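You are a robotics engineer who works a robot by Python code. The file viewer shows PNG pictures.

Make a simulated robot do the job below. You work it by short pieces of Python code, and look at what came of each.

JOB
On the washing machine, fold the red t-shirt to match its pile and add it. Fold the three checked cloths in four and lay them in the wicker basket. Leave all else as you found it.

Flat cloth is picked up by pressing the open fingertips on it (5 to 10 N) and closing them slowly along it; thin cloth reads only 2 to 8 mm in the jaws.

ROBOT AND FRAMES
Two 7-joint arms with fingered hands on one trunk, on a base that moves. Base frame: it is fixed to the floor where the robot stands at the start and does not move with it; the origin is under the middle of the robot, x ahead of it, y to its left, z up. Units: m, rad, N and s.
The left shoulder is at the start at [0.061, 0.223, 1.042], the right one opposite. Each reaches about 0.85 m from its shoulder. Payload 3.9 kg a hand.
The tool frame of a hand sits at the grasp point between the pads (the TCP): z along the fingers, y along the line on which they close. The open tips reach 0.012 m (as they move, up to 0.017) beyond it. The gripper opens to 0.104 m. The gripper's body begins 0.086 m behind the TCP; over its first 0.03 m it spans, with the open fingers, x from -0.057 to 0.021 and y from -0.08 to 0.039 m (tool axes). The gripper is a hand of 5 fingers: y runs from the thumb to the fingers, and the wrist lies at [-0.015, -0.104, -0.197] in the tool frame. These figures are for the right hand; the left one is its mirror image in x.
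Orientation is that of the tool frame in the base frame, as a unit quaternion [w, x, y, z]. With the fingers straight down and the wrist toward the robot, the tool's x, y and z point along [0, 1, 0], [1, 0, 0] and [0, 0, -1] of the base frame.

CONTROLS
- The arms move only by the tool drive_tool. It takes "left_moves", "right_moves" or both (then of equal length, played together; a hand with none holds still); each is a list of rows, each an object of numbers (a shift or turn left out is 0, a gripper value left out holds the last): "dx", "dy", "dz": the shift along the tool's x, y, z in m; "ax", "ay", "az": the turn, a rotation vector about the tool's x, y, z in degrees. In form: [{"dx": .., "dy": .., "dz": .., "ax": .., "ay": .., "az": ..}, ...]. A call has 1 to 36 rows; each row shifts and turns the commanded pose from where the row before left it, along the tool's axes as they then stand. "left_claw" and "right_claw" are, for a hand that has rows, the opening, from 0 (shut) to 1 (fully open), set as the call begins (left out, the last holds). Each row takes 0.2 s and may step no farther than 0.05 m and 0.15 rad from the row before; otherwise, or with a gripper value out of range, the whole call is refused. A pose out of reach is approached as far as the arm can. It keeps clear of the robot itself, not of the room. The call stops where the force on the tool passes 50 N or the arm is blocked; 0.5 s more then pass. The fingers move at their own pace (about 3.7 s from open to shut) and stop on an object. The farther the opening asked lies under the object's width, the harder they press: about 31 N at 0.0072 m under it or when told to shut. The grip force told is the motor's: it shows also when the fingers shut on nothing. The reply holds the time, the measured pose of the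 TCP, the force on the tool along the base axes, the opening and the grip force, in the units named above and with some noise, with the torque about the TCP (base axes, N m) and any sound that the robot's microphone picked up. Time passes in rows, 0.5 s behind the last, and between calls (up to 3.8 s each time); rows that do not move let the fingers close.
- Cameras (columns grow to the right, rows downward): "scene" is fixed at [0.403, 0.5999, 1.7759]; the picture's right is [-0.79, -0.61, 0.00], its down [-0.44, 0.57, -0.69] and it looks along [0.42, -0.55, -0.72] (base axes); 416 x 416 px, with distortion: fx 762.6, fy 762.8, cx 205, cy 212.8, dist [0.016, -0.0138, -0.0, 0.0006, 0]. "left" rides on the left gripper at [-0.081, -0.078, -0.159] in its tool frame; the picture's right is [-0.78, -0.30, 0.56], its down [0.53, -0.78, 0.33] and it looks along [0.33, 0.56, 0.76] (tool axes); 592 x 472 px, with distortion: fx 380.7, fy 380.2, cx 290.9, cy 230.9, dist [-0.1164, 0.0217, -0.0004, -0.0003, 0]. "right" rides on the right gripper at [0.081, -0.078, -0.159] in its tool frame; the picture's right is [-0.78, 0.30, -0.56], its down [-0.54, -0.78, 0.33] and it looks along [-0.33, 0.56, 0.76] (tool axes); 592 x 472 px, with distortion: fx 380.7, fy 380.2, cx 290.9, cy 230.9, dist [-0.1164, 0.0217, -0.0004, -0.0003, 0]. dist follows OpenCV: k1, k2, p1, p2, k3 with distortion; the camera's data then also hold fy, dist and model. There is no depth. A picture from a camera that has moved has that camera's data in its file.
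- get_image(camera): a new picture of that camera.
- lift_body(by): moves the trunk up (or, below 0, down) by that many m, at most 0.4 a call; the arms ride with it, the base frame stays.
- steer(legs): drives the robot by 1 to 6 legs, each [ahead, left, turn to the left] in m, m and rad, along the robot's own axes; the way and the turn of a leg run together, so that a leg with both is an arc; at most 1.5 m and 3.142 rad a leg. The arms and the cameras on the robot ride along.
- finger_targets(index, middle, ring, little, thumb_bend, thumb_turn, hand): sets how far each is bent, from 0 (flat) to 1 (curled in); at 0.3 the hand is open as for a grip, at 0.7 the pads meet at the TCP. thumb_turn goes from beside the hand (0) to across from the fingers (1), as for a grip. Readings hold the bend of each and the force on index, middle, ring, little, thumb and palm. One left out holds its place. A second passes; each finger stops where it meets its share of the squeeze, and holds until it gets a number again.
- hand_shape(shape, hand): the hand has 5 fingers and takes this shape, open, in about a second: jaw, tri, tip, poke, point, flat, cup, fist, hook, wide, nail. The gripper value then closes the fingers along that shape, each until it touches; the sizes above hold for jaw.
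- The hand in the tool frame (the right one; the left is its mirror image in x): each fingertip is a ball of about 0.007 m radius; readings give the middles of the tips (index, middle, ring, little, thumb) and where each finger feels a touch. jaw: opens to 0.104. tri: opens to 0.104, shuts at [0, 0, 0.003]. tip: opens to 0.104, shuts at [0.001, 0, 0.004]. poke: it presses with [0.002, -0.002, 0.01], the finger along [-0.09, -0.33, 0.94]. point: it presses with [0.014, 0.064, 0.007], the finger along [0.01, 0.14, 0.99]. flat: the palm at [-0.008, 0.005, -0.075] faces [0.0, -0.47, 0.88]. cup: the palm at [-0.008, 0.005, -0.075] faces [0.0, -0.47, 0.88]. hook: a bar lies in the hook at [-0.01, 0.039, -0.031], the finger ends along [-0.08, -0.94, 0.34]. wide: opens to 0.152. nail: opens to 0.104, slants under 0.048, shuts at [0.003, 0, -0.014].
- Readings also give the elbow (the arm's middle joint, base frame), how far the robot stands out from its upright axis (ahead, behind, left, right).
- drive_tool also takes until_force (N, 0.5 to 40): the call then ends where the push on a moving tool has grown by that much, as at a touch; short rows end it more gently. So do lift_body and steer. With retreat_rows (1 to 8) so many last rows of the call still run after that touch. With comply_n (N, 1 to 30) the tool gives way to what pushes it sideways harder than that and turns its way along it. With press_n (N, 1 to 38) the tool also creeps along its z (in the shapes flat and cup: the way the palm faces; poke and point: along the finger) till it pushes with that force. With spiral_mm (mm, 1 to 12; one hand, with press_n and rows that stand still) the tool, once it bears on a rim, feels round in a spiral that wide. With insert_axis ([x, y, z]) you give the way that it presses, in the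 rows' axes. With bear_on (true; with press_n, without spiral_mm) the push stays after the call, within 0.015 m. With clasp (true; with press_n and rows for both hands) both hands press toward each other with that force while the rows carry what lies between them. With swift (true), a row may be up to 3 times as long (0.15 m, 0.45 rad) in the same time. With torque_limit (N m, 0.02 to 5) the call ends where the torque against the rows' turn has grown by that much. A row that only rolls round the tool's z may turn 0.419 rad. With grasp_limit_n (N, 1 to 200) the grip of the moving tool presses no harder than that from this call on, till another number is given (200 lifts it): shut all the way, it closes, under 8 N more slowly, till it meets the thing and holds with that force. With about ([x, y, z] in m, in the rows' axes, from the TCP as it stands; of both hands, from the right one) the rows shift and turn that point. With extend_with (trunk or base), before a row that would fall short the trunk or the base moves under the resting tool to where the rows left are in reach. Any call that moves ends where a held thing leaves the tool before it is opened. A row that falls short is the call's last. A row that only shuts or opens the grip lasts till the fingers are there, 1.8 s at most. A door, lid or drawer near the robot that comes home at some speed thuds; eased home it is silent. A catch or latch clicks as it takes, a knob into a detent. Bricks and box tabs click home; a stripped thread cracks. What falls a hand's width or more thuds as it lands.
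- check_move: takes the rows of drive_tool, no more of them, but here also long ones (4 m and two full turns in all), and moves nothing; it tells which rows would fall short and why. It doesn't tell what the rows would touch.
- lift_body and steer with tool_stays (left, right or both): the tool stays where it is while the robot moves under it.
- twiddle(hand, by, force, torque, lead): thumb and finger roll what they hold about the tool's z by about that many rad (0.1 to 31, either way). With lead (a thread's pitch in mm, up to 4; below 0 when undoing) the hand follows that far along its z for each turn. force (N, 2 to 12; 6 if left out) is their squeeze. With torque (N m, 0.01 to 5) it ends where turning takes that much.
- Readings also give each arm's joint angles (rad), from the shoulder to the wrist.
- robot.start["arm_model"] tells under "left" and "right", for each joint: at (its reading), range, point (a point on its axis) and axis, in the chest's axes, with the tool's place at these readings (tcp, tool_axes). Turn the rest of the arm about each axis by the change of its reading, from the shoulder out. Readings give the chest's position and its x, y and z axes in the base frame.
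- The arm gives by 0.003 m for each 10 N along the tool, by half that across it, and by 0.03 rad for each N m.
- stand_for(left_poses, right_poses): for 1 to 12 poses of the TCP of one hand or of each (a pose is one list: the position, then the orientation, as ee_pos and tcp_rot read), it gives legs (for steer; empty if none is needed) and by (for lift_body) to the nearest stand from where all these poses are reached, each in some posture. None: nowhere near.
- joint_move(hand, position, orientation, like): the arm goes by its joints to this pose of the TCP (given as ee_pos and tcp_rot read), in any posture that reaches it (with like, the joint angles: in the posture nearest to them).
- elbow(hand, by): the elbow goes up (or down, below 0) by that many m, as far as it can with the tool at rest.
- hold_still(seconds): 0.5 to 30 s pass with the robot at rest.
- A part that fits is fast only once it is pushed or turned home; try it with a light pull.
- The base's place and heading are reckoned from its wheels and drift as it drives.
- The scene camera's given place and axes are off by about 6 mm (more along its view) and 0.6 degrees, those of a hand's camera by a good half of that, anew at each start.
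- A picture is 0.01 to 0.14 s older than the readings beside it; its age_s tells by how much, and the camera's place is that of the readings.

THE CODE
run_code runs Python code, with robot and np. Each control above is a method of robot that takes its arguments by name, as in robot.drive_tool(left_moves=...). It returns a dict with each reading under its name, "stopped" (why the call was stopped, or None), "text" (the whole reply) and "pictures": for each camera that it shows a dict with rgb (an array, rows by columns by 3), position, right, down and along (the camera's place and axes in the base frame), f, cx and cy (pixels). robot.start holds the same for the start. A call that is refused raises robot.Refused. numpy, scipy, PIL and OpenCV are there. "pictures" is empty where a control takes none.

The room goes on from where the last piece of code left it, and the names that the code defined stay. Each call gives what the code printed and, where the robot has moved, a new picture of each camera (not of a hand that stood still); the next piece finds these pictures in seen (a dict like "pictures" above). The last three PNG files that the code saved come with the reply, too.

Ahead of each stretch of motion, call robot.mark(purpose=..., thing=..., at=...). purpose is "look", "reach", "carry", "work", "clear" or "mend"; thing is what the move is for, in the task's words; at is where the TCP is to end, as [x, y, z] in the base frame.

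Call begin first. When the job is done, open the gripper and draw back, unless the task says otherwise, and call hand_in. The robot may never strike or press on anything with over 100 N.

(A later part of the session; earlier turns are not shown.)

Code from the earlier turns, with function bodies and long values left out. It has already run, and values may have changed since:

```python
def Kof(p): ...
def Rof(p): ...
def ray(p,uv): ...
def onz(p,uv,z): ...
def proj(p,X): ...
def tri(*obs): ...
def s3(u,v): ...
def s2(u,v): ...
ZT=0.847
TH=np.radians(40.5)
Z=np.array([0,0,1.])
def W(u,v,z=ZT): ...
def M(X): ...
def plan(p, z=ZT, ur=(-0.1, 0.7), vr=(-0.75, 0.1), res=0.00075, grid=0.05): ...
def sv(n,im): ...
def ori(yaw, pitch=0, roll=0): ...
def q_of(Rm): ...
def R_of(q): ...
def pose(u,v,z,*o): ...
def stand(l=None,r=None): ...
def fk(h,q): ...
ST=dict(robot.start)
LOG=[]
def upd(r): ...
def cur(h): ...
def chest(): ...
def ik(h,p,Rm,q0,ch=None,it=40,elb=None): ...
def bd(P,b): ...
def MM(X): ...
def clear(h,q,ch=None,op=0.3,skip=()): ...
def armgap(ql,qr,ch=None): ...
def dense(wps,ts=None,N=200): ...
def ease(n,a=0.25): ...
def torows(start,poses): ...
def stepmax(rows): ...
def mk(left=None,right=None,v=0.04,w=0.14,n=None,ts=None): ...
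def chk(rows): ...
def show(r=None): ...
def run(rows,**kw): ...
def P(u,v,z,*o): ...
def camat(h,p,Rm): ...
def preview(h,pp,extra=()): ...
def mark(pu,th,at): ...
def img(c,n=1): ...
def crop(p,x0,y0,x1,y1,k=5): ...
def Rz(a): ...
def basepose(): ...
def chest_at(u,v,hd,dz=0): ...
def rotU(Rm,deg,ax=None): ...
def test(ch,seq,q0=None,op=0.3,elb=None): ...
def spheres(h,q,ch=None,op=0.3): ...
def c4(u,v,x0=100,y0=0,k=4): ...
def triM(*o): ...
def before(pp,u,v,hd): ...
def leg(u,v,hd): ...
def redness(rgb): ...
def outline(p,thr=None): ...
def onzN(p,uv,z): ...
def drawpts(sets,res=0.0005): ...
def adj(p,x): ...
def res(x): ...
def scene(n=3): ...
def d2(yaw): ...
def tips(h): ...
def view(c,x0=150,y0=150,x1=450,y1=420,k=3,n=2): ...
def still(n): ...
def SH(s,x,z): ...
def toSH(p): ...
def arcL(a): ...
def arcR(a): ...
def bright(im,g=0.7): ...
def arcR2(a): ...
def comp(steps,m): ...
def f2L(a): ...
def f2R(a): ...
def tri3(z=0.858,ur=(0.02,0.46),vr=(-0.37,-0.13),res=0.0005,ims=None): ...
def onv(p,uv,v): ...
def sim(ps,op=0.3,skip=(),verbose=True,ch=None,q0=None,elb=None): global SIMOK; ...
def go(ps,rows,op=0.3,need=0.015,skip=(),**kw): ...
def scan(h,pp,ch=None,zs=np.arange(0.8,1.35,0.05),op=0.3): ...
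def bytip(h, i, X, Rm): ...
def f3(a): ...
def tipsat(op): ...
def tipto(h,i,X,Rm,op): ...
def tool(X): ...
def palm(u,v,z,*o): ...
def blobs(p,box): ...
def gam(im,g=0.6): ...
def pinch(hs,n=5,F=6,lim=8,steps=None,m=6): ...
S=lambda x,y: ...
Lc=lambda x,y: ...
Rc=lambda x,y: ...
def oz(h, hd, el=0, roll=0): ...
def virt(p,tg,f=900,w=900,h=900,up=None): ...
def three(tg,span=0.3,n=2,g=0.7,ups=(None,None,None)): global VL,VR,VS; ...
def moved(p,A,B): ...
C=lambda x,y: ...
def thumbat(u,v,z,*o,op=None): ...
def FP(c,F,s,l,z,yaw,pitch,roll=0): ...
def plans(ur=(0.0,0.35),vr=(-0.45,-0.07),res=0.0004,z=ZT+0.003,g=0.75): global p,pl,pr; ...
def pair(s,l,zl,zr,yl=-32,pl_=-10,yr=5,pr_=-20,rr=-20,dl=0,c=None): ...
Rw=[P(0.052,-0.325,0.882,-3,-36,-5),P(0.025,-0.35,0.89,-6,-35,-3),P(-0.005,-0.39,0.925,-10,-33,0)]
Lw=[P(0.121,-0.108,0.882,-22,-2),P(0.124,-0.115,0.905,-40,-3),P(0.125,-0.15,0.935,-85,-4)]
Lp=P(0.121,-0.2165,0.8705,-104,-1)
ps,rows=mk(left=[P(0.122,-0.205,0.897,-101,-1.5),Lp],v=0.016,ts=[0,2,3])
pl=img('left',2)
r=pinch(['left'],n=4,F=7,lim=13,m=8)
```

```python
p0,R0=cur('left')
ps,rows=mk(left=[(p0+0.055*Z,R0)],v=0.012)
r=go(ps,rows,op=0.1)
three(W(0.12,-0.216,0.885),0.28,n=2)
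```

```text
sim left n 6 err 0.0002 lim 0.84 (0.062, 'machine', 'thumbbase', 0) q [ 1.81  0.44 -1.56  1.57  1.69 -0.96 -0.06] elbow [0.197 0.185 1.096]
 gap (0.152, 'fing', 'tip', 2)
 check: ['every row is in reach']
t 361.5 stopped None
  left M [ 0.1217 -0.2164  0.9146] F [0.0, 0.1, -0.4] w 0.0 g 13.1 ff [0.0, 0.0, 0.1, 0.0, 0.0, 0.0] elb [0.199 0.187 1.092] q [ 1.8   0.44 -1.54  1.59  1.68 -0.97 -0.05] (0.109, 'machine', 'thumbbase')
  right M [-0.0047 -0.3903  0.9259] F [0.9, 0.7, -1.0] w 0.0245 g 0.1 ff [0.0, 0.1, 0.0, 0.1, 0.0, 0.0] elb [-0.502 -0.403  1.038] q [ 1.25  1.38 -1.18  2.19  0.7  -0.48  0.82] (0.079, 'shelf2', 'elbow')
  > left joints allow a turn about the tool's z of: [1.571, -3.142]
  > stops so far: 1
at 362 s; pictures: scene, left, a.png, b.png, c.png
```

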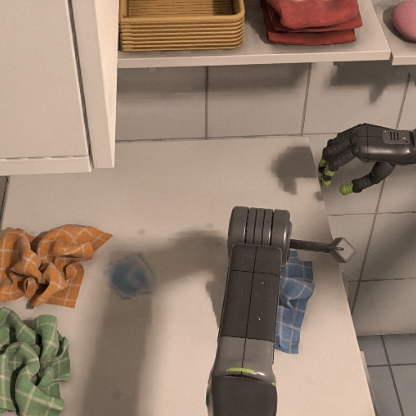

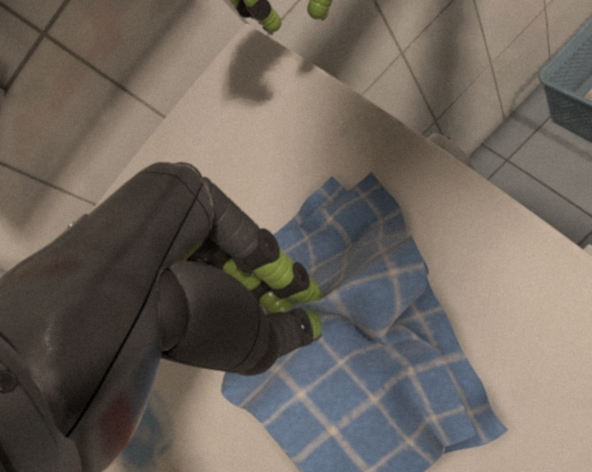

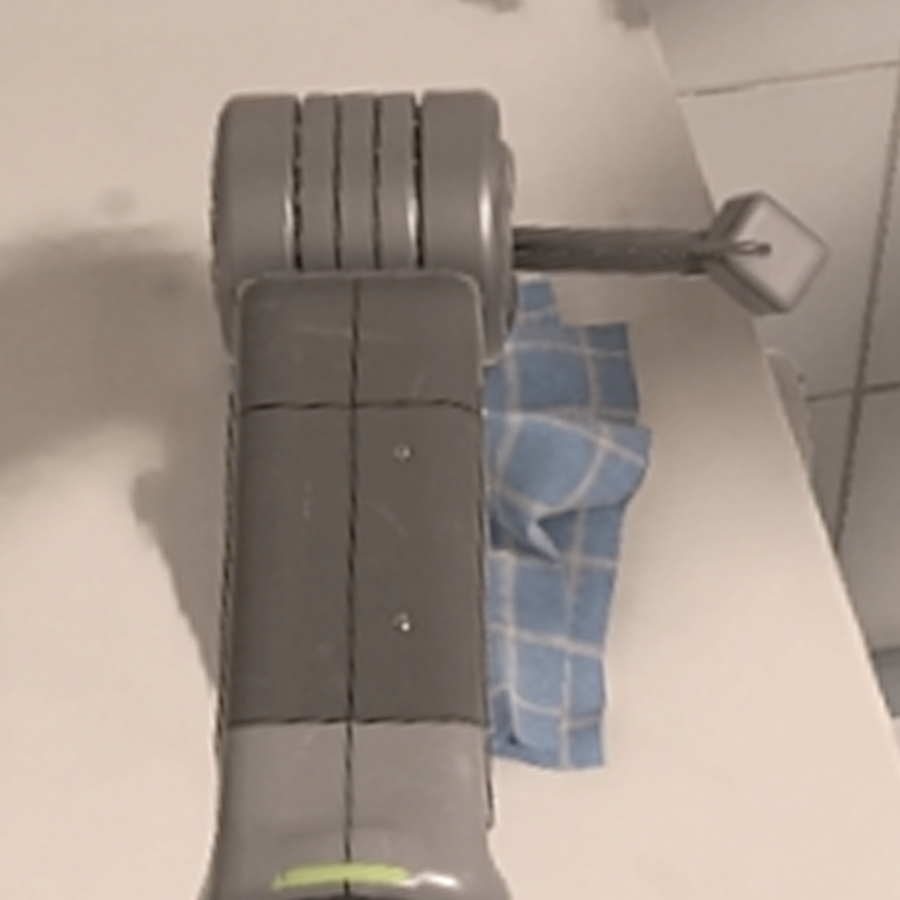

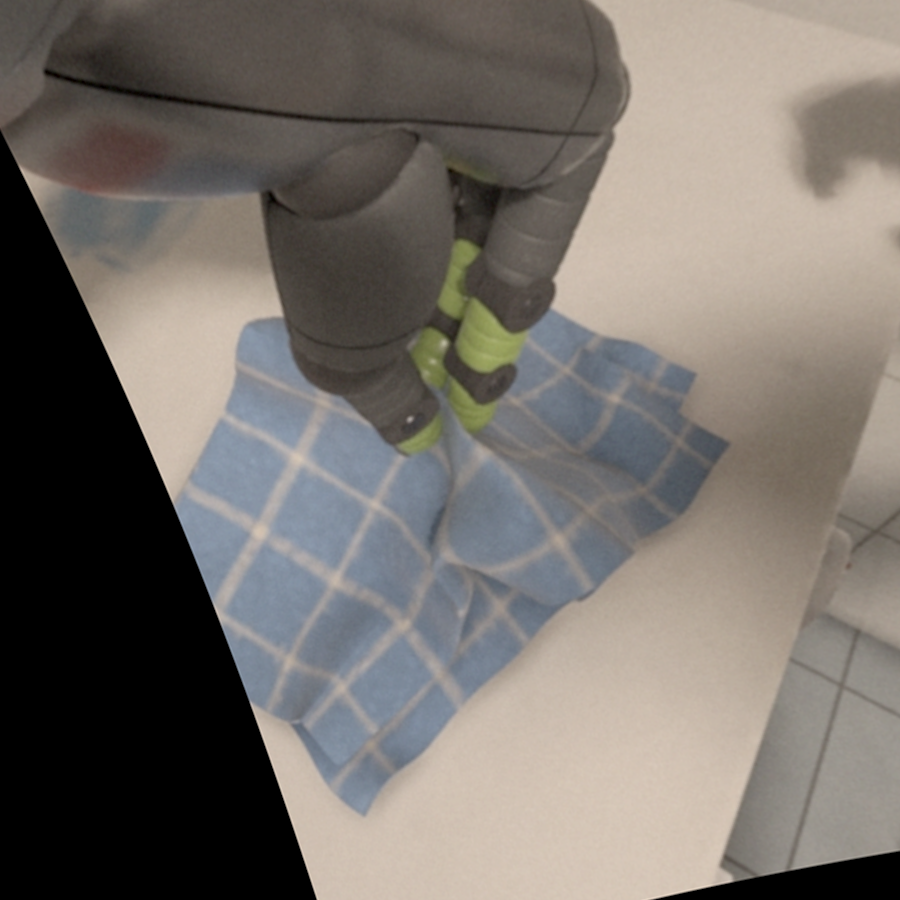

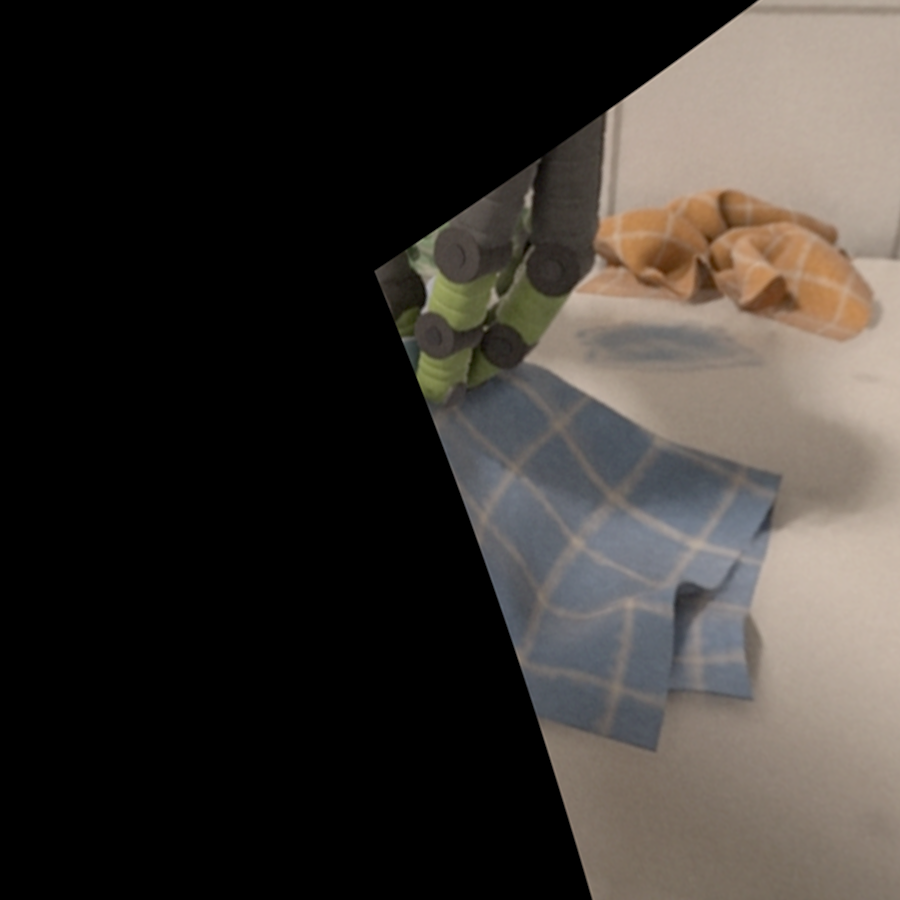

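```python
for nm,uv in(('bottom left',(365,815)),('top left',(338,765)),('bottom right',(697,374)),('top right',(731,443))): print(nm,np.round(M(onz(VL,uv,ZT+0.003)),3))
print('bottom right',triM((VL,(697,374)),(VR,(752,698))),'top right',triM((VL,(731,443)),(VR,(657,750))))
print('bottom edge mid',triM((VL,(585,598)),(VS,(630,510))),triM((VL,(462,702)),(VS,(607,652))),triM((VL,(528,640)),(VS,(617,567))))
print('fold end right',np.round(M(onz(VR,(782,476),0.86)),3))
sv('a.png',bright(crop(VL,280,380,760,840,2)))
```

```text
bottom left [ 0.089 -0.119  0.85 ]
top left [ 0.103 -0.126  0.85 ]
bottom right [ 0.066 -0.315  0.85 ]
top right [ 0.043 -0.291  0.85 ]
bottom right (array([ 0.065 , -0.3104,  0.8533]), [0.0012, 0.0012]) top right (array([ 0.0427, -0.2884,  0.8512]), [0.0013, 0.0013])
bottom edge mid (array([ 0.0635, -0.2077,  0.8516]), [0.0003, 0.0003]) (array([ 0.0817, -0.1604,  0.8434]), [0.0006, 0.0006]) (array([ 0.0728, -0.1857,  0.8522]), [0.0004, 0.0004])
fold end right [ 0.179 -0.321  0.86 ]
at 362 s; pictures: a.png
```

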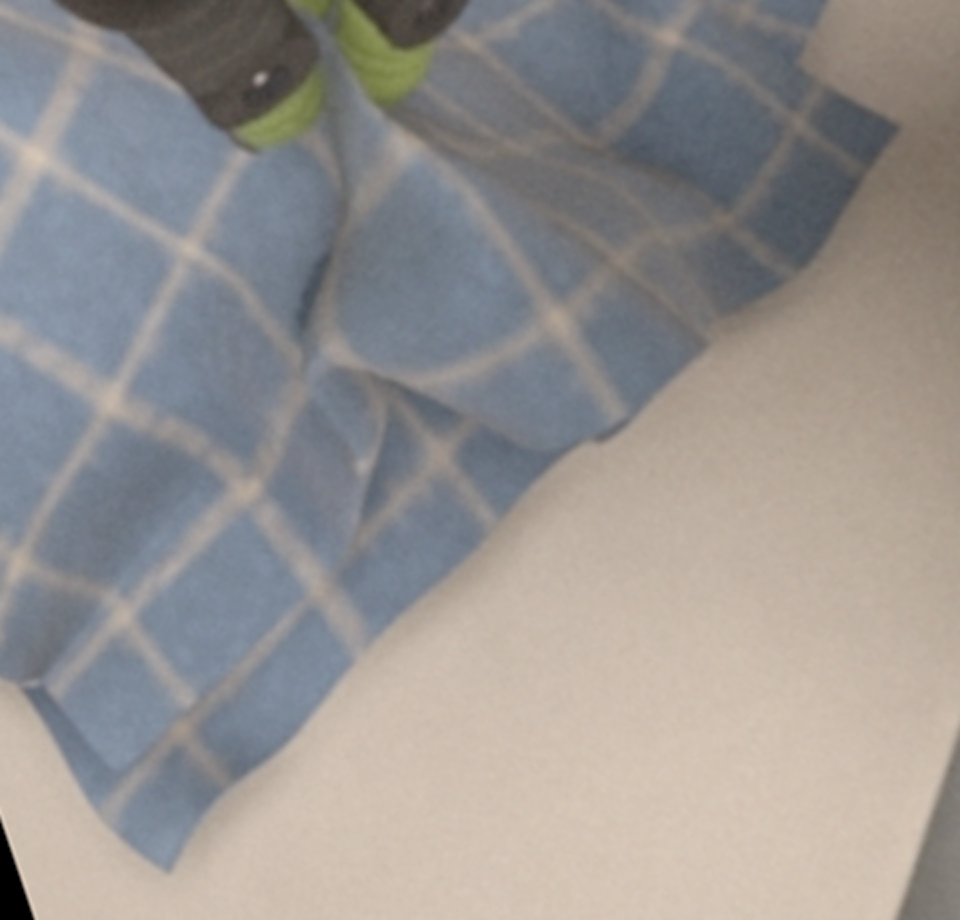

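```python
p0,R0=cur('left')
ps,rows=mk(left=[(p0+0.028*Z,R0)],v=0.01)
r=go(ps,rows,op=0.1)
three(W(0.12,-0.216,0.89),0.24,n=2)
```

```text
sim left n 4 err 0.0001 lim 0.84 (0.113, 'machine', 'thumbbase', 0) q [ 1.84  0.44 -1.52  1.56  1.72 -1.01 -0.06] elbow [0.197 0.184 1.105]
 gap (0.153, 'fing', 'fing', 2)
 check: ['every row is in reach']
t 362.6 stopped None
  left M [ 0.1212 -0.2165  0.942 ] F [-0.1, 0.2, 0.0] w 0.0 g 12.7 ff [0.0, 0.0, 0.1, 0.0, 0.0, 0.1] elb [0.197 0.186 1.108] q [ 1.85  0.44 -1.53  1.57  1.73 -1.   -0.06] (0.137, 'machine', 'thumbbase')
  right M [-0.0048 -0.3904  0.9258] F [0.9, 0.7, -0.9] w 0.0245 g 0.0 ff [0.0, 0.1, 0.1, 0.1, 0.0, 0.1] elb [-0.502 -0.403  1.038] q [ 1.25  1.38 -1.18  2.19  0.7  -0.48  0.83] (0.079, 'shelf2', 'elbow')
  > left joints allow a turn about the tool's z of: [1.571, -2.967]
  > stops so far: 1
at 363 s; pictures: scene, left, a.png, b.png, c.png
```

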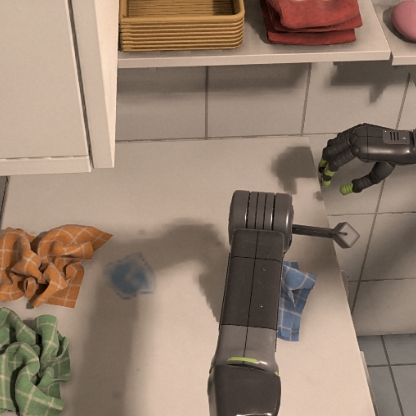

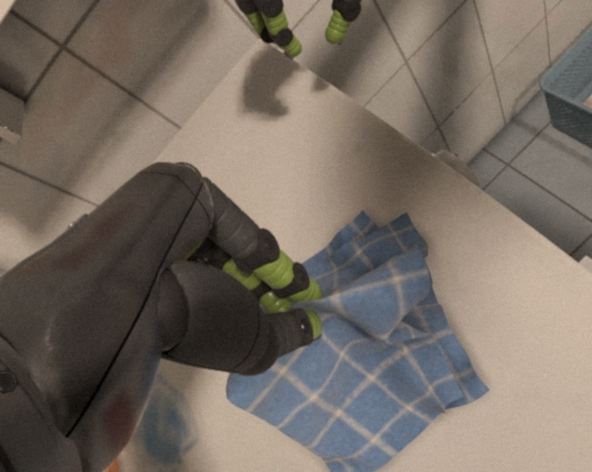

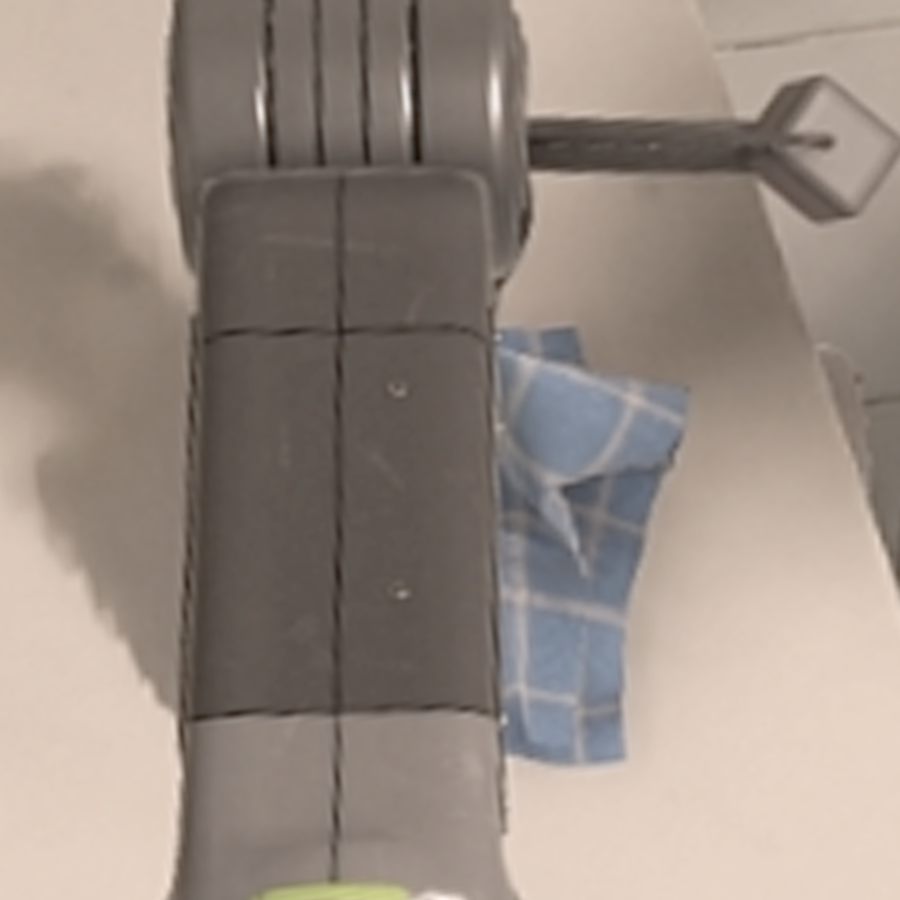

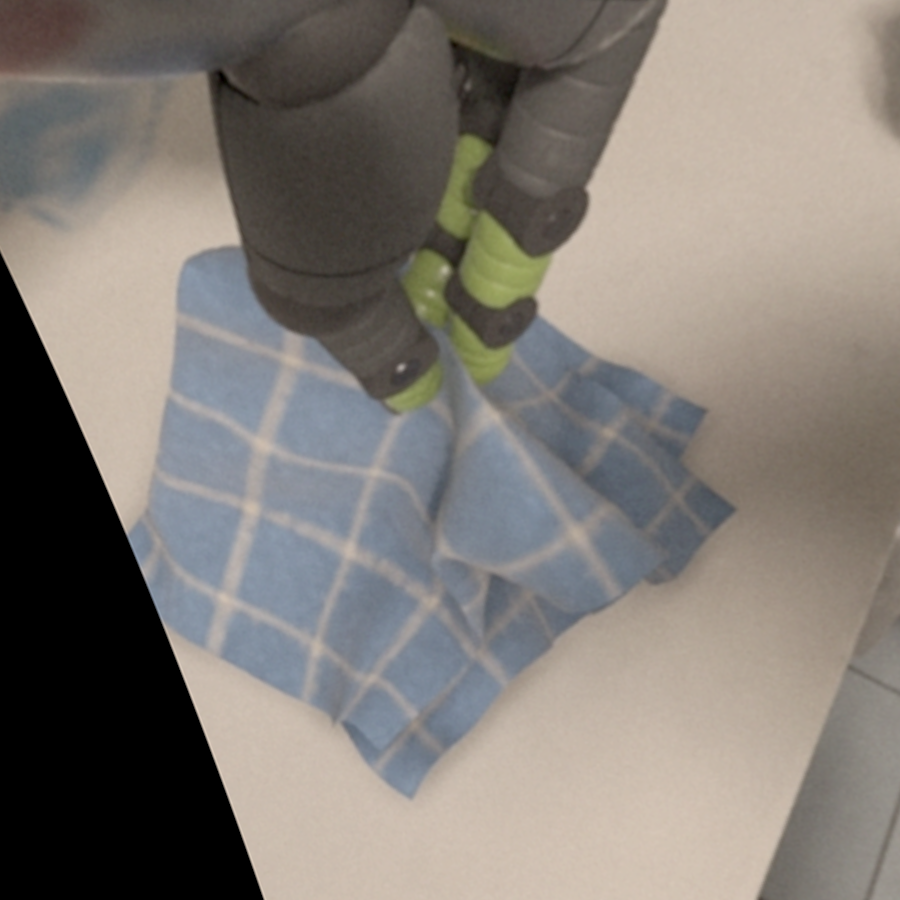

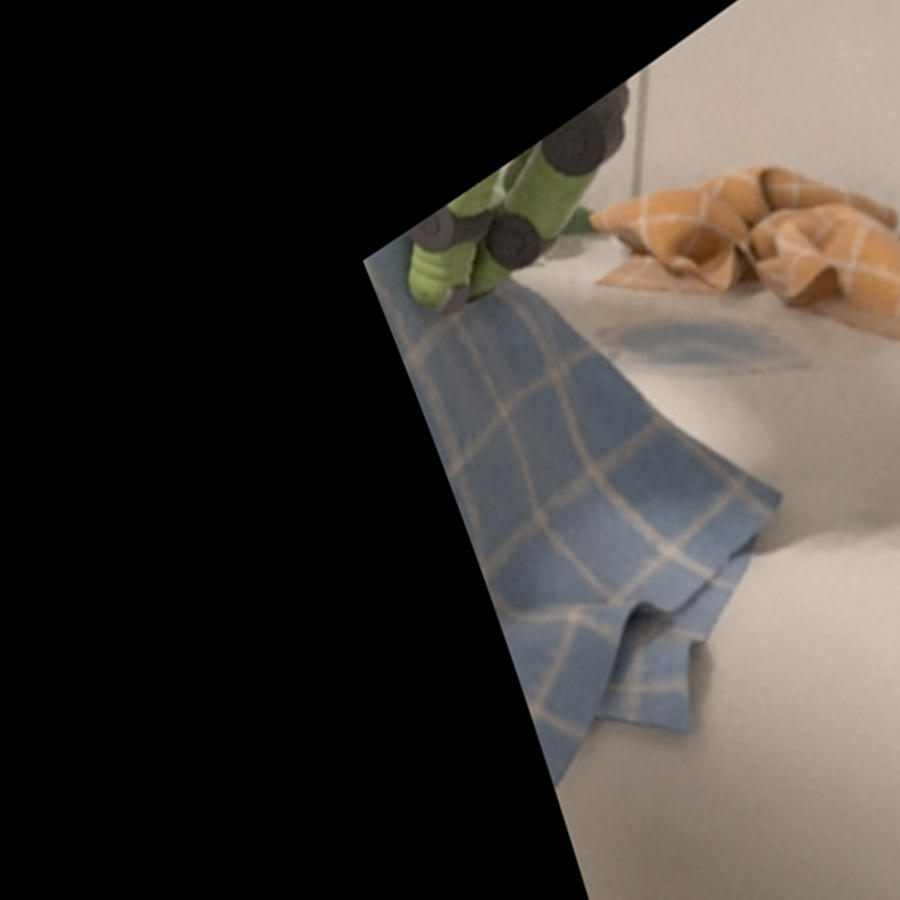

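```python
for nm,a,b in(('corner',(624,762),(412,798)),('L1',(622,712),(443,752)),('L2',(627,612),(508,685)),('L3',(645,528),(553,643)),('L4?',(672,465),(600,607)),('topL5',(688,425),(620,598))):
    X,e=triM((VS,a),(VL,b));print(nm,X,e,'dist to pinch %.3f'%np.linalg.norm(X-[0.124,-0.213,0.938]))
sv('a.png',bright(crop(VS,480,300,720,780,2)))
sv('b.png',bright(crop(VL,400,480,760,820,3)))
```

```text
corner [ 0.0871 -0.1418  0.8399] [0.0005, 0.0005] dist to pinch 0.127
L1 [ 0.0853 -0.1557  0.8436] [0.0002, 0.0002] dist to pinch 0.117
L2 [ 0.0787 -0.1781  0.8568] [0.0004, 0.0004] dist to pinch 0.099
L3 [ 0.0725 -0.1874  0.88  ] [0.0004, 0.0004] dist to pinch 0.082
L4? [ 0.0652 -0.195   0.8964] [0.0009, 0.0009] dist to pinch 0.074
topL5 [ 0.0622 -0.192   0.9156] [0.0006, 0.0006] dist to pinch 0.069
at 363 s; pictures: a.png, b.png
```

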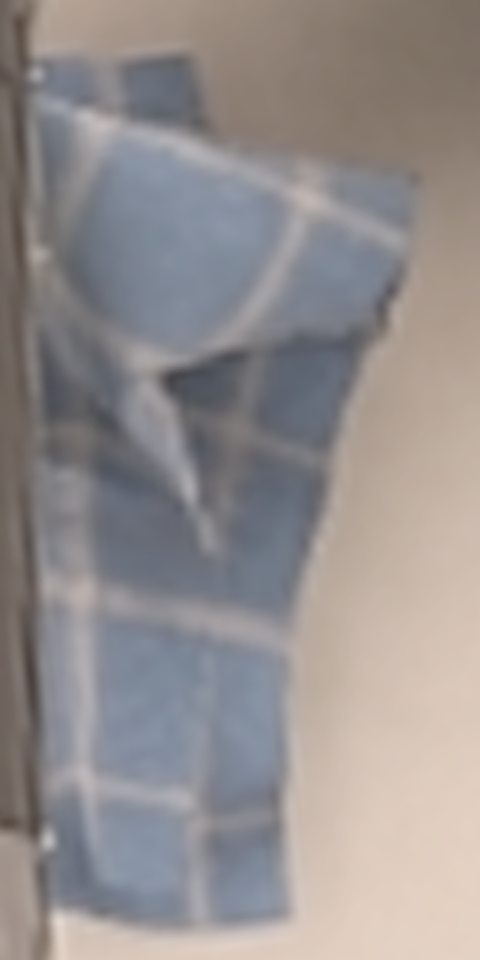

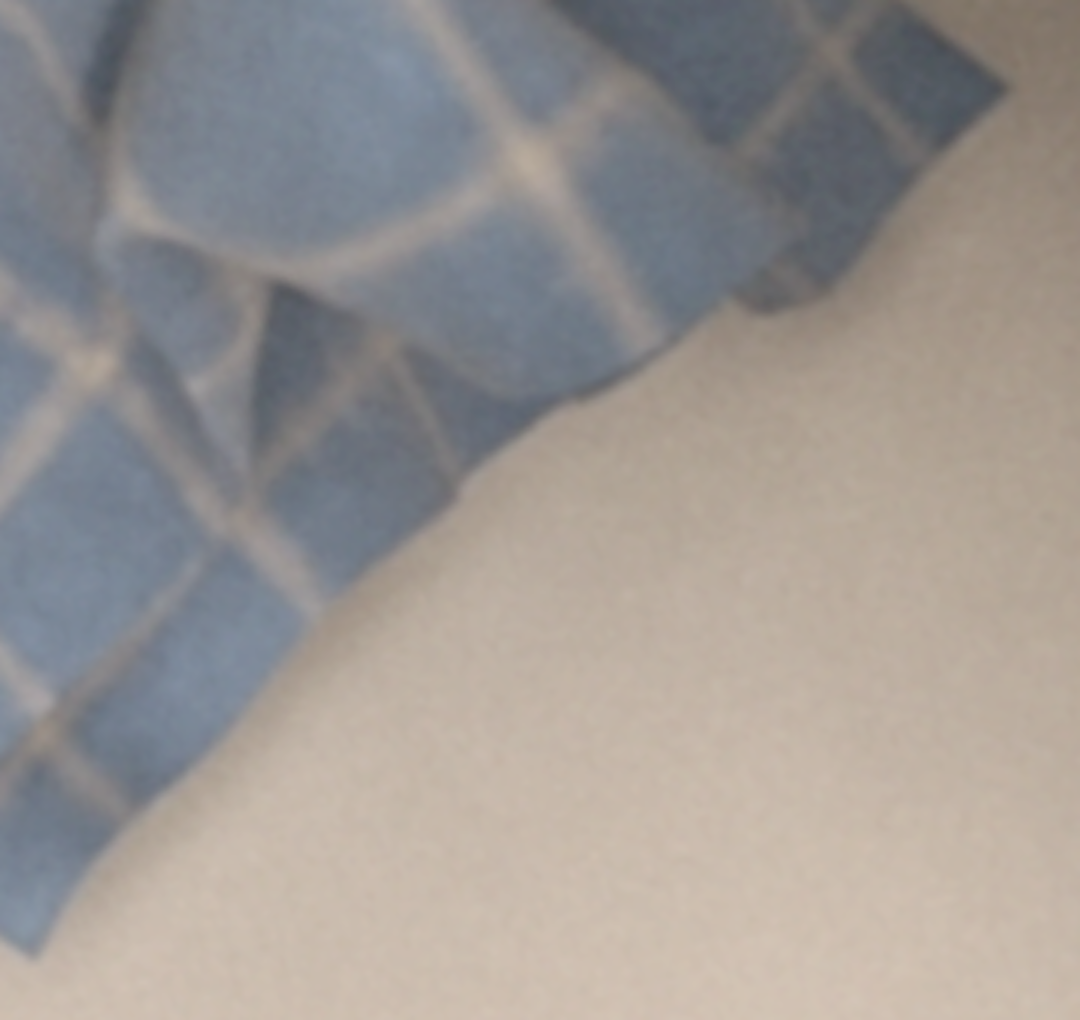

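```python
p0,R0=cur('left')
ps,rows=mk(left=[(p0+0.075*Z,R0)],v=0.016)
r=go(ps,rows,op=0.1)
three(W(0.12,-0.216,0.96),0.26,n=1)
print([k for k in ST])
for i,L in enumerate(LOG[38:60]):
    if 'left_ee_pos' in L: print(i+38,L['time_s'],'L',np.round(M(L['left_ee_pos']),3),np.round(M(L['left_elbow']),2),'R',np.round(M(L['right_ee_pos']),3),np.round(M(L['right_elbow']),2),[v for k,v in L.items() if k.startswith('robot') or k.startswith('trunk')])
```

```text
sim left n 6 err 0.0001 lim 0.81 (0.123, 'cupboard', 'fore', 5) q [ 1.96  0.41 -1.46  1.48  1.83 -1.13 -0.08] elbow [0.189 0.179 1.143]
 gap (0.154, 'fing', 'fing', 0)
 check: ['every row is in reach']
t 364.4 stopped None
  left M [ 0.1216 -0.2162  1.0167] F [-0.1, 0.1, -0.2] w 0.0 g 13.6 ff [0.0, 0.0, 0.1, 0.0, 0.0, 0.1] elb [0.189 0.182 1.144] q [ 1.96  0.41 -1.46  1.49  1.83 -1.13 -0.08] (0.123, 'cupboard', 'fore')
  right M [-0.0048 -0.3902  0.9256] F [0.9, 0.7, -0.8] w 0.0245 g 0.0 ff [0.0, 0.1, 0.0, 0.0, 0.0, 0.0] elb [-0.502 -0.403  1.038] q [ 1.25  1.38 -1.18  2.19  0.7  -0.48  0.83] (0.079, 'shelf2', 'elbow')
  > left joints allow a turn about the tool's z of: [1.396, -2.618]
  > stops so far: 1
['stopped', 'text', 'time_s', 'left_ee_pos', 'left_tcp_rot', 'left_wrist_force', 'left_wrist_torque', 'left_gripper_width', 'left_grasp_force', 'left_shape', 'left_bend', 'left_finger forces', 'left_fingertips', 'left_joint angles', 'left_elbow', 'right_ee_pos', 'right_tcp_rot', 'right_wrist_force', 'right_wrist_torque', 'right_gripper_width', 'right_grasp_force', 'right_shape', 'right_bend', 'right_finger forces', 'right_fingertips', 'right_joint angles', 'right_elbow', 'trunk travel left (down, up)', 'robot x, y, heading', 'stands out', 'chest position', 'chest axes', 'pictures', 'arm_model', "right joints allow a turn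 about the tool's z of", "left joints allow a turn about the tool's z of", 'left_mean force', 'right_mean force', 'left_touch', 'the right forearm leant on something, up to 13 N', 'stops so far', 'stopped in row 19 (right hand)', 'the right forearm leant on something, up to 5 N', 'stopped in row 6 (right hand)', 'stopped in row 7 (right hand)', 'stopped in row 13 (left hand)', 'stopped in row 7 (left hand)']
38 103.7 L [ 0.221 -0.264  0.876] [0.2  0.05 1.12] R [ 0.2   -0.435  0.895] [-0.29 -0.44  0.85] [[-0.168, 0.224], [0.2965, -0.1495, -0.043]]
39 105.8 L [ 0.212 -0.263  0.868] [0.2  0.06 1.12] R [ 0.2   -0.435  0.895] [-0.29 -0.44  0.85] [[-0.168, 0.224], [0.2965, -0.1495, -0.043]]
40 110.7 L [ 0.12  -0.28   1.094] [0.16 0.1  1.23] R [ 0.2   -0.435  0.895] [-0.29 -0.44  0.85] [[-0.168, 0.224], [0.2965, -0.1495, -0.043]]
41 114.8 L [ 0.12  -0.279  1.294] [0.16 0.06 1.33] R [ 0.2   -0.435  0.894] [-0.28 -0.34  1.03] [[-0.368, 0.024], [0.2965, -0.1495, -0.043]]
42 117.5 L [ 0.121 -0.279  1.294] [0.16 0.06 1.33] R [ 0.126 -0.199  0.912] [-0.35 -0.24  0.95] [[-0.368, 0.024], [0.2965, -0.1495, -0.043]]
43 119.0 L [-0.026 -0.43   1.294] [ 0.15 -0.13  1.33] R [ 0.011 -0.358  0.912] [-0.44 -0.2   0.95] [[-0.368, 0.023], [0.3, -0.1439, -0.457]]
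44 124.2 L [ 0.03  -0.644  1.335] [ 0.12 -0.18  1.28] R [ 0.011 -0.358  0.912] [-0.44 -0.2   0.95] [[-0.368, 0.023], [0.3, -0.1439, -0.457]]
45 129.8 L [ 0.029 -0.583  1.222] [ 0.16 -0.13  1.22] R [ 0.011 -0.358  0.912] [-0.44 -0.2   0.94] [[-0.368, 0.023], [0.3, -0.1439, -0.457]]
46 132.3 L [ 0.029 -0.536  1.159] [ 0.18 -0.06  1.12] R [ 0.011 -0.358  0.912] [-0.44 -0.2   0.95] [[-0.368, 0.023], [0.3, -0.1439, -0.457]]
47 133.2 L [ 0.029 -0.524  1.16 ] [ 0.18 -0.04  1.11] R [ 0.012 -0.358  0.912] [-0.44 -0.2   0.95] [[-0.368, 0.023], [0.3001, -0.1439, -0.457]]
48 138.0 L [ 0.1   -0.49   1.265] [ 0.18 -0.11  1.29] R [ 0.011 -0.358  0.912] [-0.44 -0.2   0.95] [[-0.368, 0.023], [0.3, -0.1439, -0.457]]
49 138.9 L [ 0.1   -0.49   1.265] [ 0.18 -0.11  1.29] R [ 0.011 -0.358  0.912] [-0.44 -0.2   0.95] [[-0.368, 0.023], [0.3, -0.1439, -0.457]]
50 141.5 L [ 0.03  -0.591  1.156] [ 0.15 -0.14  1.2 ] R [ 0.012 -0.358  0.912] [-0.44 -0.2   0.95] [[-0.368, 0.023], [0.3, -0.1439, -0.457]]
51 145.2 L [ 0.029 -0.592  1.092] [ 0.15 -0.13  1.17] R [ 0.012 -0.358  0.912] [-0.44 -0.2   0.95] [[-0.368, 0.023], [0.3, -0.1439, -0.457]]
52 146.6 L [ 0.03  -0.592  1.092] [ 0.15 -0.13  1.17] R [ 0.011 -0.358  0.912] [-0.44 -0.2   0.95] [[-0.368, 0.023], [0.3, -0.1439, -0.457]]
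53 150.0 L [ 0.099 -0.471  1.224] [ 0.2  -0.08  1.25] R [ 0.011 -0.358  0.912] [-0.44 -0.2   0.95] [[-0.368, 0.023], [0.3, -0.1439, -0.457]]
54 150.9 L [ 0.099 -0.47   1.223] [ 0.2  -0.08  1.25] R [ 0.012 -0.358  0.912] [-0.44 -0.2   0.95] [[-0.368, 0.023], [0.3, -0.1439, -0.457]]
55 153.0 L [ 0.28  -0.385  1.127] [0.23 0.09 1.21] R [ 0.011 -0.358  0.912] [-0.44 -0.2   0.94] [[-0.368, 0.023], [0.3, -0.1439, -0.457]]
56 156.4 L [ 0.28  -0.384  0.947] [0.23 0.08 0.98] R [ 0.012 -0.357  0.913] [-0.35 -0.26  0.79] [[-0.188, 0.203], [0.3, -0.1439, -0.457]]
57 158.0 L [ 0.415 -0.425  0.925] [ 0.22 -0.08  1.01] R [ 0.011 -0.358  0.912] [-0.35 -0.26  0.79] [[-0.188, 0.203], [0.3, -0.1439, -0.457]]
58 159.6 L [ 0.431 -0.456  0.867] [ 0.2  -0.12  1.01] R [ 0.011 -0.358  0.912] [-0.35 -0.26  0.79] [[-0.188, 0.203], [0.3, -0.1439, -0.457]]
59 161.2 L [ 0.432 -0.455  0.864] [ 0.2  -0.12  1.01] R [ 0.011 -0.358  0.912] [-0.35 -0.26  0.79] [[-0.188, 0.203], [0.3001, -0.1439, -0.457]]
at 366 s; pictures: scene, left, a.png, b.png, c.png
```

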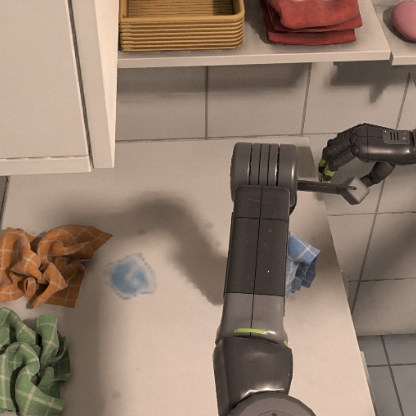

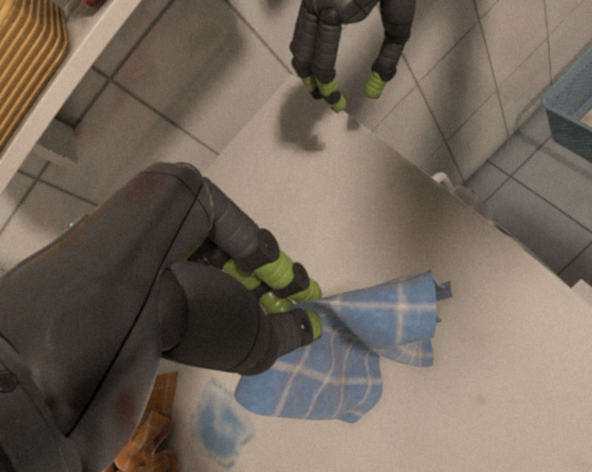

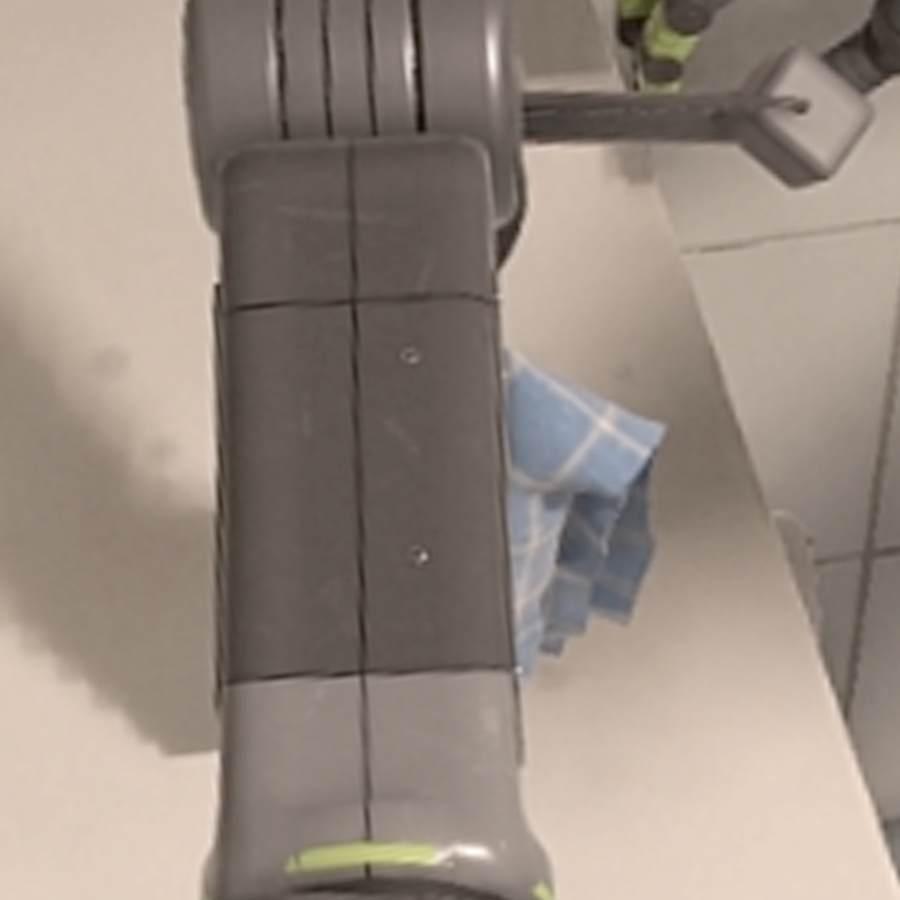

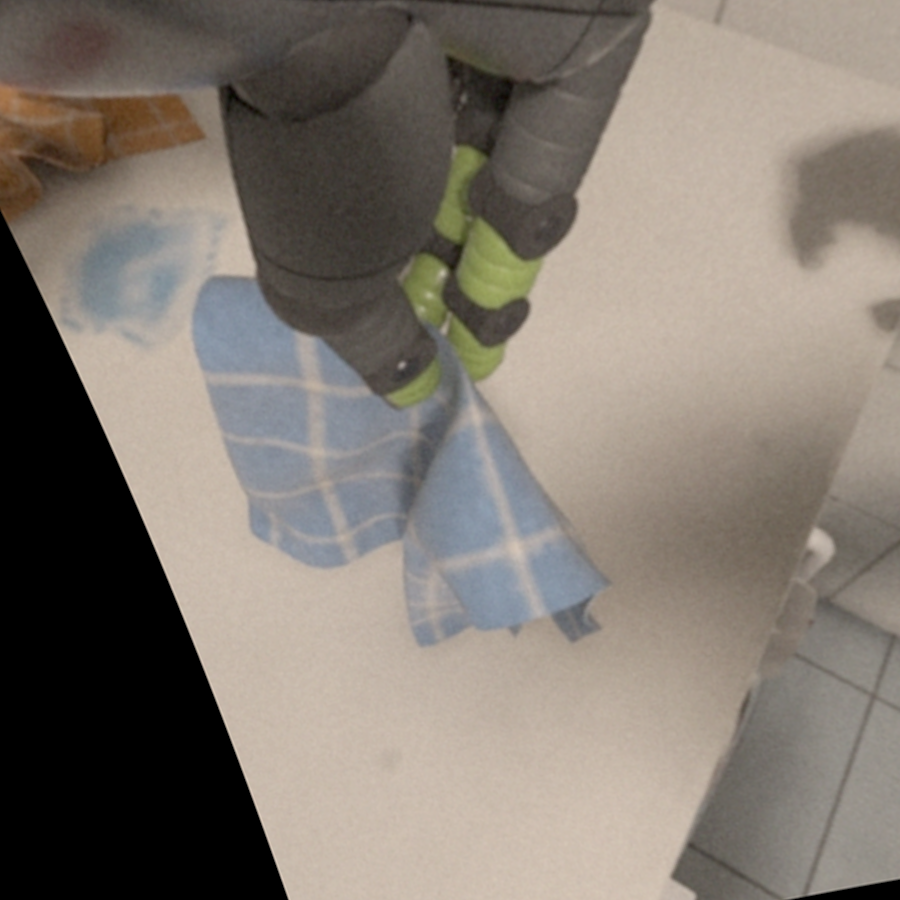

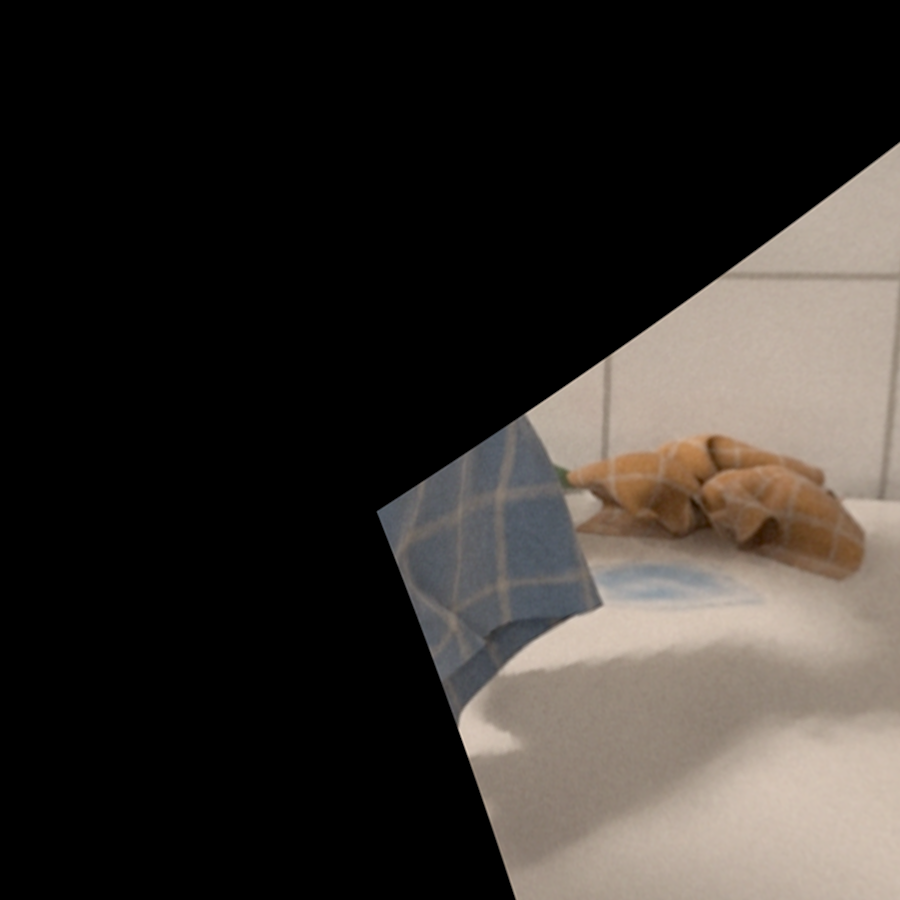

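```python
b,t=basepose();print(np.round(M(b),3),np.degrees(t-TH),ST['stands out'],ST['trunk travel left (down, up)'])
for i in (44,58): print(np.round(M(LOG[i]['chest position']),3),LOG[i]['chest axes'])
print(np.round(M(ST['chest position']),3),ST['chest axes'])
def chest_log(i,u,v,hd):
    L=LOG[i];x,y,t=L['robot x, y, heading'];b=np.array([x,y,0]);cp=np.array(L['chest position']);cR=np.array(L['chest axes']).reshape(3,3).T
    D=Rz(TH+np.radians(hd)-t);return W(u,v,0)+D@(cp-b),D@cR
print(np.round(chest_log(len(LOG)-1,*M(b)[:2],np.degrees(t-TH))[1]-chest()[1],3))
path=[P(0.235,-0.42,1.22,-90,0),P(0.235,-0.55,1.2,-90,0),P(0.235,-0.648,1.12,-90,5),P(0.235,-0.64,1.22,-90,0)]
for st in((-0.305,-0.01,-67),(-0.295,-0.02,-75),(-0.29,-0.04,-75),(-0.29,-0.04,-85),(-0.29,-0.08,-70)):
    print(st);test(chest_log(44,*st),[{'left':x} for x in path],q0={'left':ST['left_joint angles'],'right':ST['right_joint angles']},op=0.2)
```

```text
[-0.292  0.112  0.   ] -35.74445030041417 [0.59, 0.42, 0.4, 0.61] [-0.189, 0.202]
[-0.317  0.017  1.253] [[0.8969, -0.4421, -0.0047], [0.4421, 0.8969, -0.0008], [0.0046, -0.0013, 1.0]]
[-0.299 -0.021  1.071] [[0.8868, -0.4376, -0.1487], [0.4422, 0.8969, -0.0023], [0.1344, -0.0637, 0.9889]]
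[-0.28   0.103  1.073] [[0.9855, 0.0863, -0.1462], [-0.0871, 0.9962, 0.0014], [0.1458, 0.0114, 0.9893]]
[[ 0. -0.  0.]
 [-0. -0.  0.]
 [ 0.  0.  0.]]
(-0.305, -0.01, -67)
 l e0.000 (0.01, 'cupboard', 'fore') q[ 1.9  0.9 -1.6  1.2  1.7 -1.2 -0.1] el[ 0.21 -0.03  1.33] | (0.494, 'upper', 'cam')
 l e0.004 (0.013, 'cupboard', 'fore') q[ 1.8  0.3 -1.5  0.2  1.8 -1.2 -0.5] el[ 0.09 -0.19  1.33] | (0.43, 'upper', 'cam')
 l e0.094 (-0.041, 'basket', 'fing') q[ 1.6  0.3 -1.6  0.4  1.8 -1.1 -0.4] el[ 0.09 -0.2   1.27] | (0.402, 'cam', 'tip')
 l e0.084 (0.01, 'basket', 'tip') q[ 1.8  0.3 -1.6  0.4  1.9 -1.1 -0.4] el[ 0.09 -0.19  1.32] | (0.424, 'cam', 'fing')
(-0.295, -0.02, -75)
 l e0.000 (-0.001, 'cupboard', 'elbow') q[ 2.   1.2 -1.6  1.4  1.7 -1.3  0. ] el[ 0.24 -0.03  1.31] | (0.51, 'upper', 'upper')
 l e0.000 (0.01, 'cupboard', 'fore') q[ 1.9  0.7 -1.6  0.8  1.7 -1.2 -0.2] el[ 0.18 -0.16  1.32] | (0.479, 'upper', 'cam')
 l e0.048 (-0.04, 'basket', 'fing') q[ 1.7  0.4 -1.6  0.4  1.8 -1.1 -0.4] el[ 0.11 -0.24  1.28] | (0.447, 'upper', 'cam')
 l e0.041 (0.027, 'basket', 'tip') q[ 1.8  0.4 -1.7  0.4  1.9 -1.2 -0.4] el[ 0.11 -0.23  1.33] | (0.45, 'upper', 'cam')
(-0.29, -0.04, -75)
 l e0.000 (-0.01, 'cupboard', 'elbow') q[ 2.   1.2 -1.6  1.5  1.7 -1.3  0.1] el[ 0.25 -0.03  1.31] | (0.512, 'upper', 'upper')
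 l e0.000 (0.01, 'cupboard', 'fore') q[ 1.9  0.8 -1.6  1.   1.7 -1.2 -0.1] el[ 0.2  -0.16  1.32] | (0.487, 'upper', 'cam')
 l e0.027 (-0.036, 'basket', 'tip') q[ 1.7  0.4 -1.7  0.4  1.9 -1.1 -0.4] el[ 0.12 -0.25  1.29] | (0.449, 'upper', 'cam')
 l e0.022 (0.022, 'cupboard', 'fore') q[ 1.9  0.4 -1.7  0.4  1.9 -1.2 -0.4] el[ 0.12 -0.24  1.33] | (0.452, 'upper', 'cam')
(-0.29, -0.04, -85)
 l e0.000 (-0.015, 'cupboard', 'elbow') q[ 2.1  1.5 -1.6  1.6  1.6 -1.4  0.1] el[ 0.26 -0.05  1.28] | (0.519, 'upper', 'upper')
 l e0.000 (0.009, 'cupboard', 'elbow') q[ 2.   1.1 -1.7  1.2  1.6 -1.2 -0. ] el[ 0.23 -0.16  1.31] | (0.508, 'upper', 'upper')
 l e0.000 (-0.037, 'basket', 'tip') q[ 1.7  0.7 -1.7  0.5  1.8 -1.1 -0.3] el[ 0.14 -0.28  1.29] | (0.472, 'upper', 'cam')
 l e0.000 (0.01, 'cupboard', 'fore') q[ 1.9  0.7 -1.7  0.5  1.8 -1.2 -0.3] el[ 0.15 -0.26  1.33] | (0.477, 'upper', 'cam')
(-0.29, -0.08, -70)
 l e0.000 (-0.006, 'cupboard', 'elbow') q[ 2.   1.2 -1.6  1.6  1.7 -1.3  0. ] el[ 0.24 -0.03  1.31] | (0.511, 'upper', 'upper')
 l e0.000 (0.01, 'cupboard', 'fore') q[ 1.9  0.8 -1.6  1.1  1.7 -1.2 -0.1] el[ 0.21 -0.15  1.32] | (0.486, 'upper', 'cam')
 l e0.014 (-0.041, 'basket', 'tip') q[ 1.7  0.2 -1.6  0.1  1.9 -1.2 -0.6] el[ 0.08 -0.3   1.29] | (0.416, 'elbow', 'cam')
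 l e0.023 (0.014, 'cupboard', 'fore') q[ 1.8  0.3 -1.6  0.3  1.9 -1.2 -0.4] el[ 0.11 -0.27  1.34] | (0.438, 'upper', 'cam')
at 366 s; pictures: none, as the robot has not moved
```

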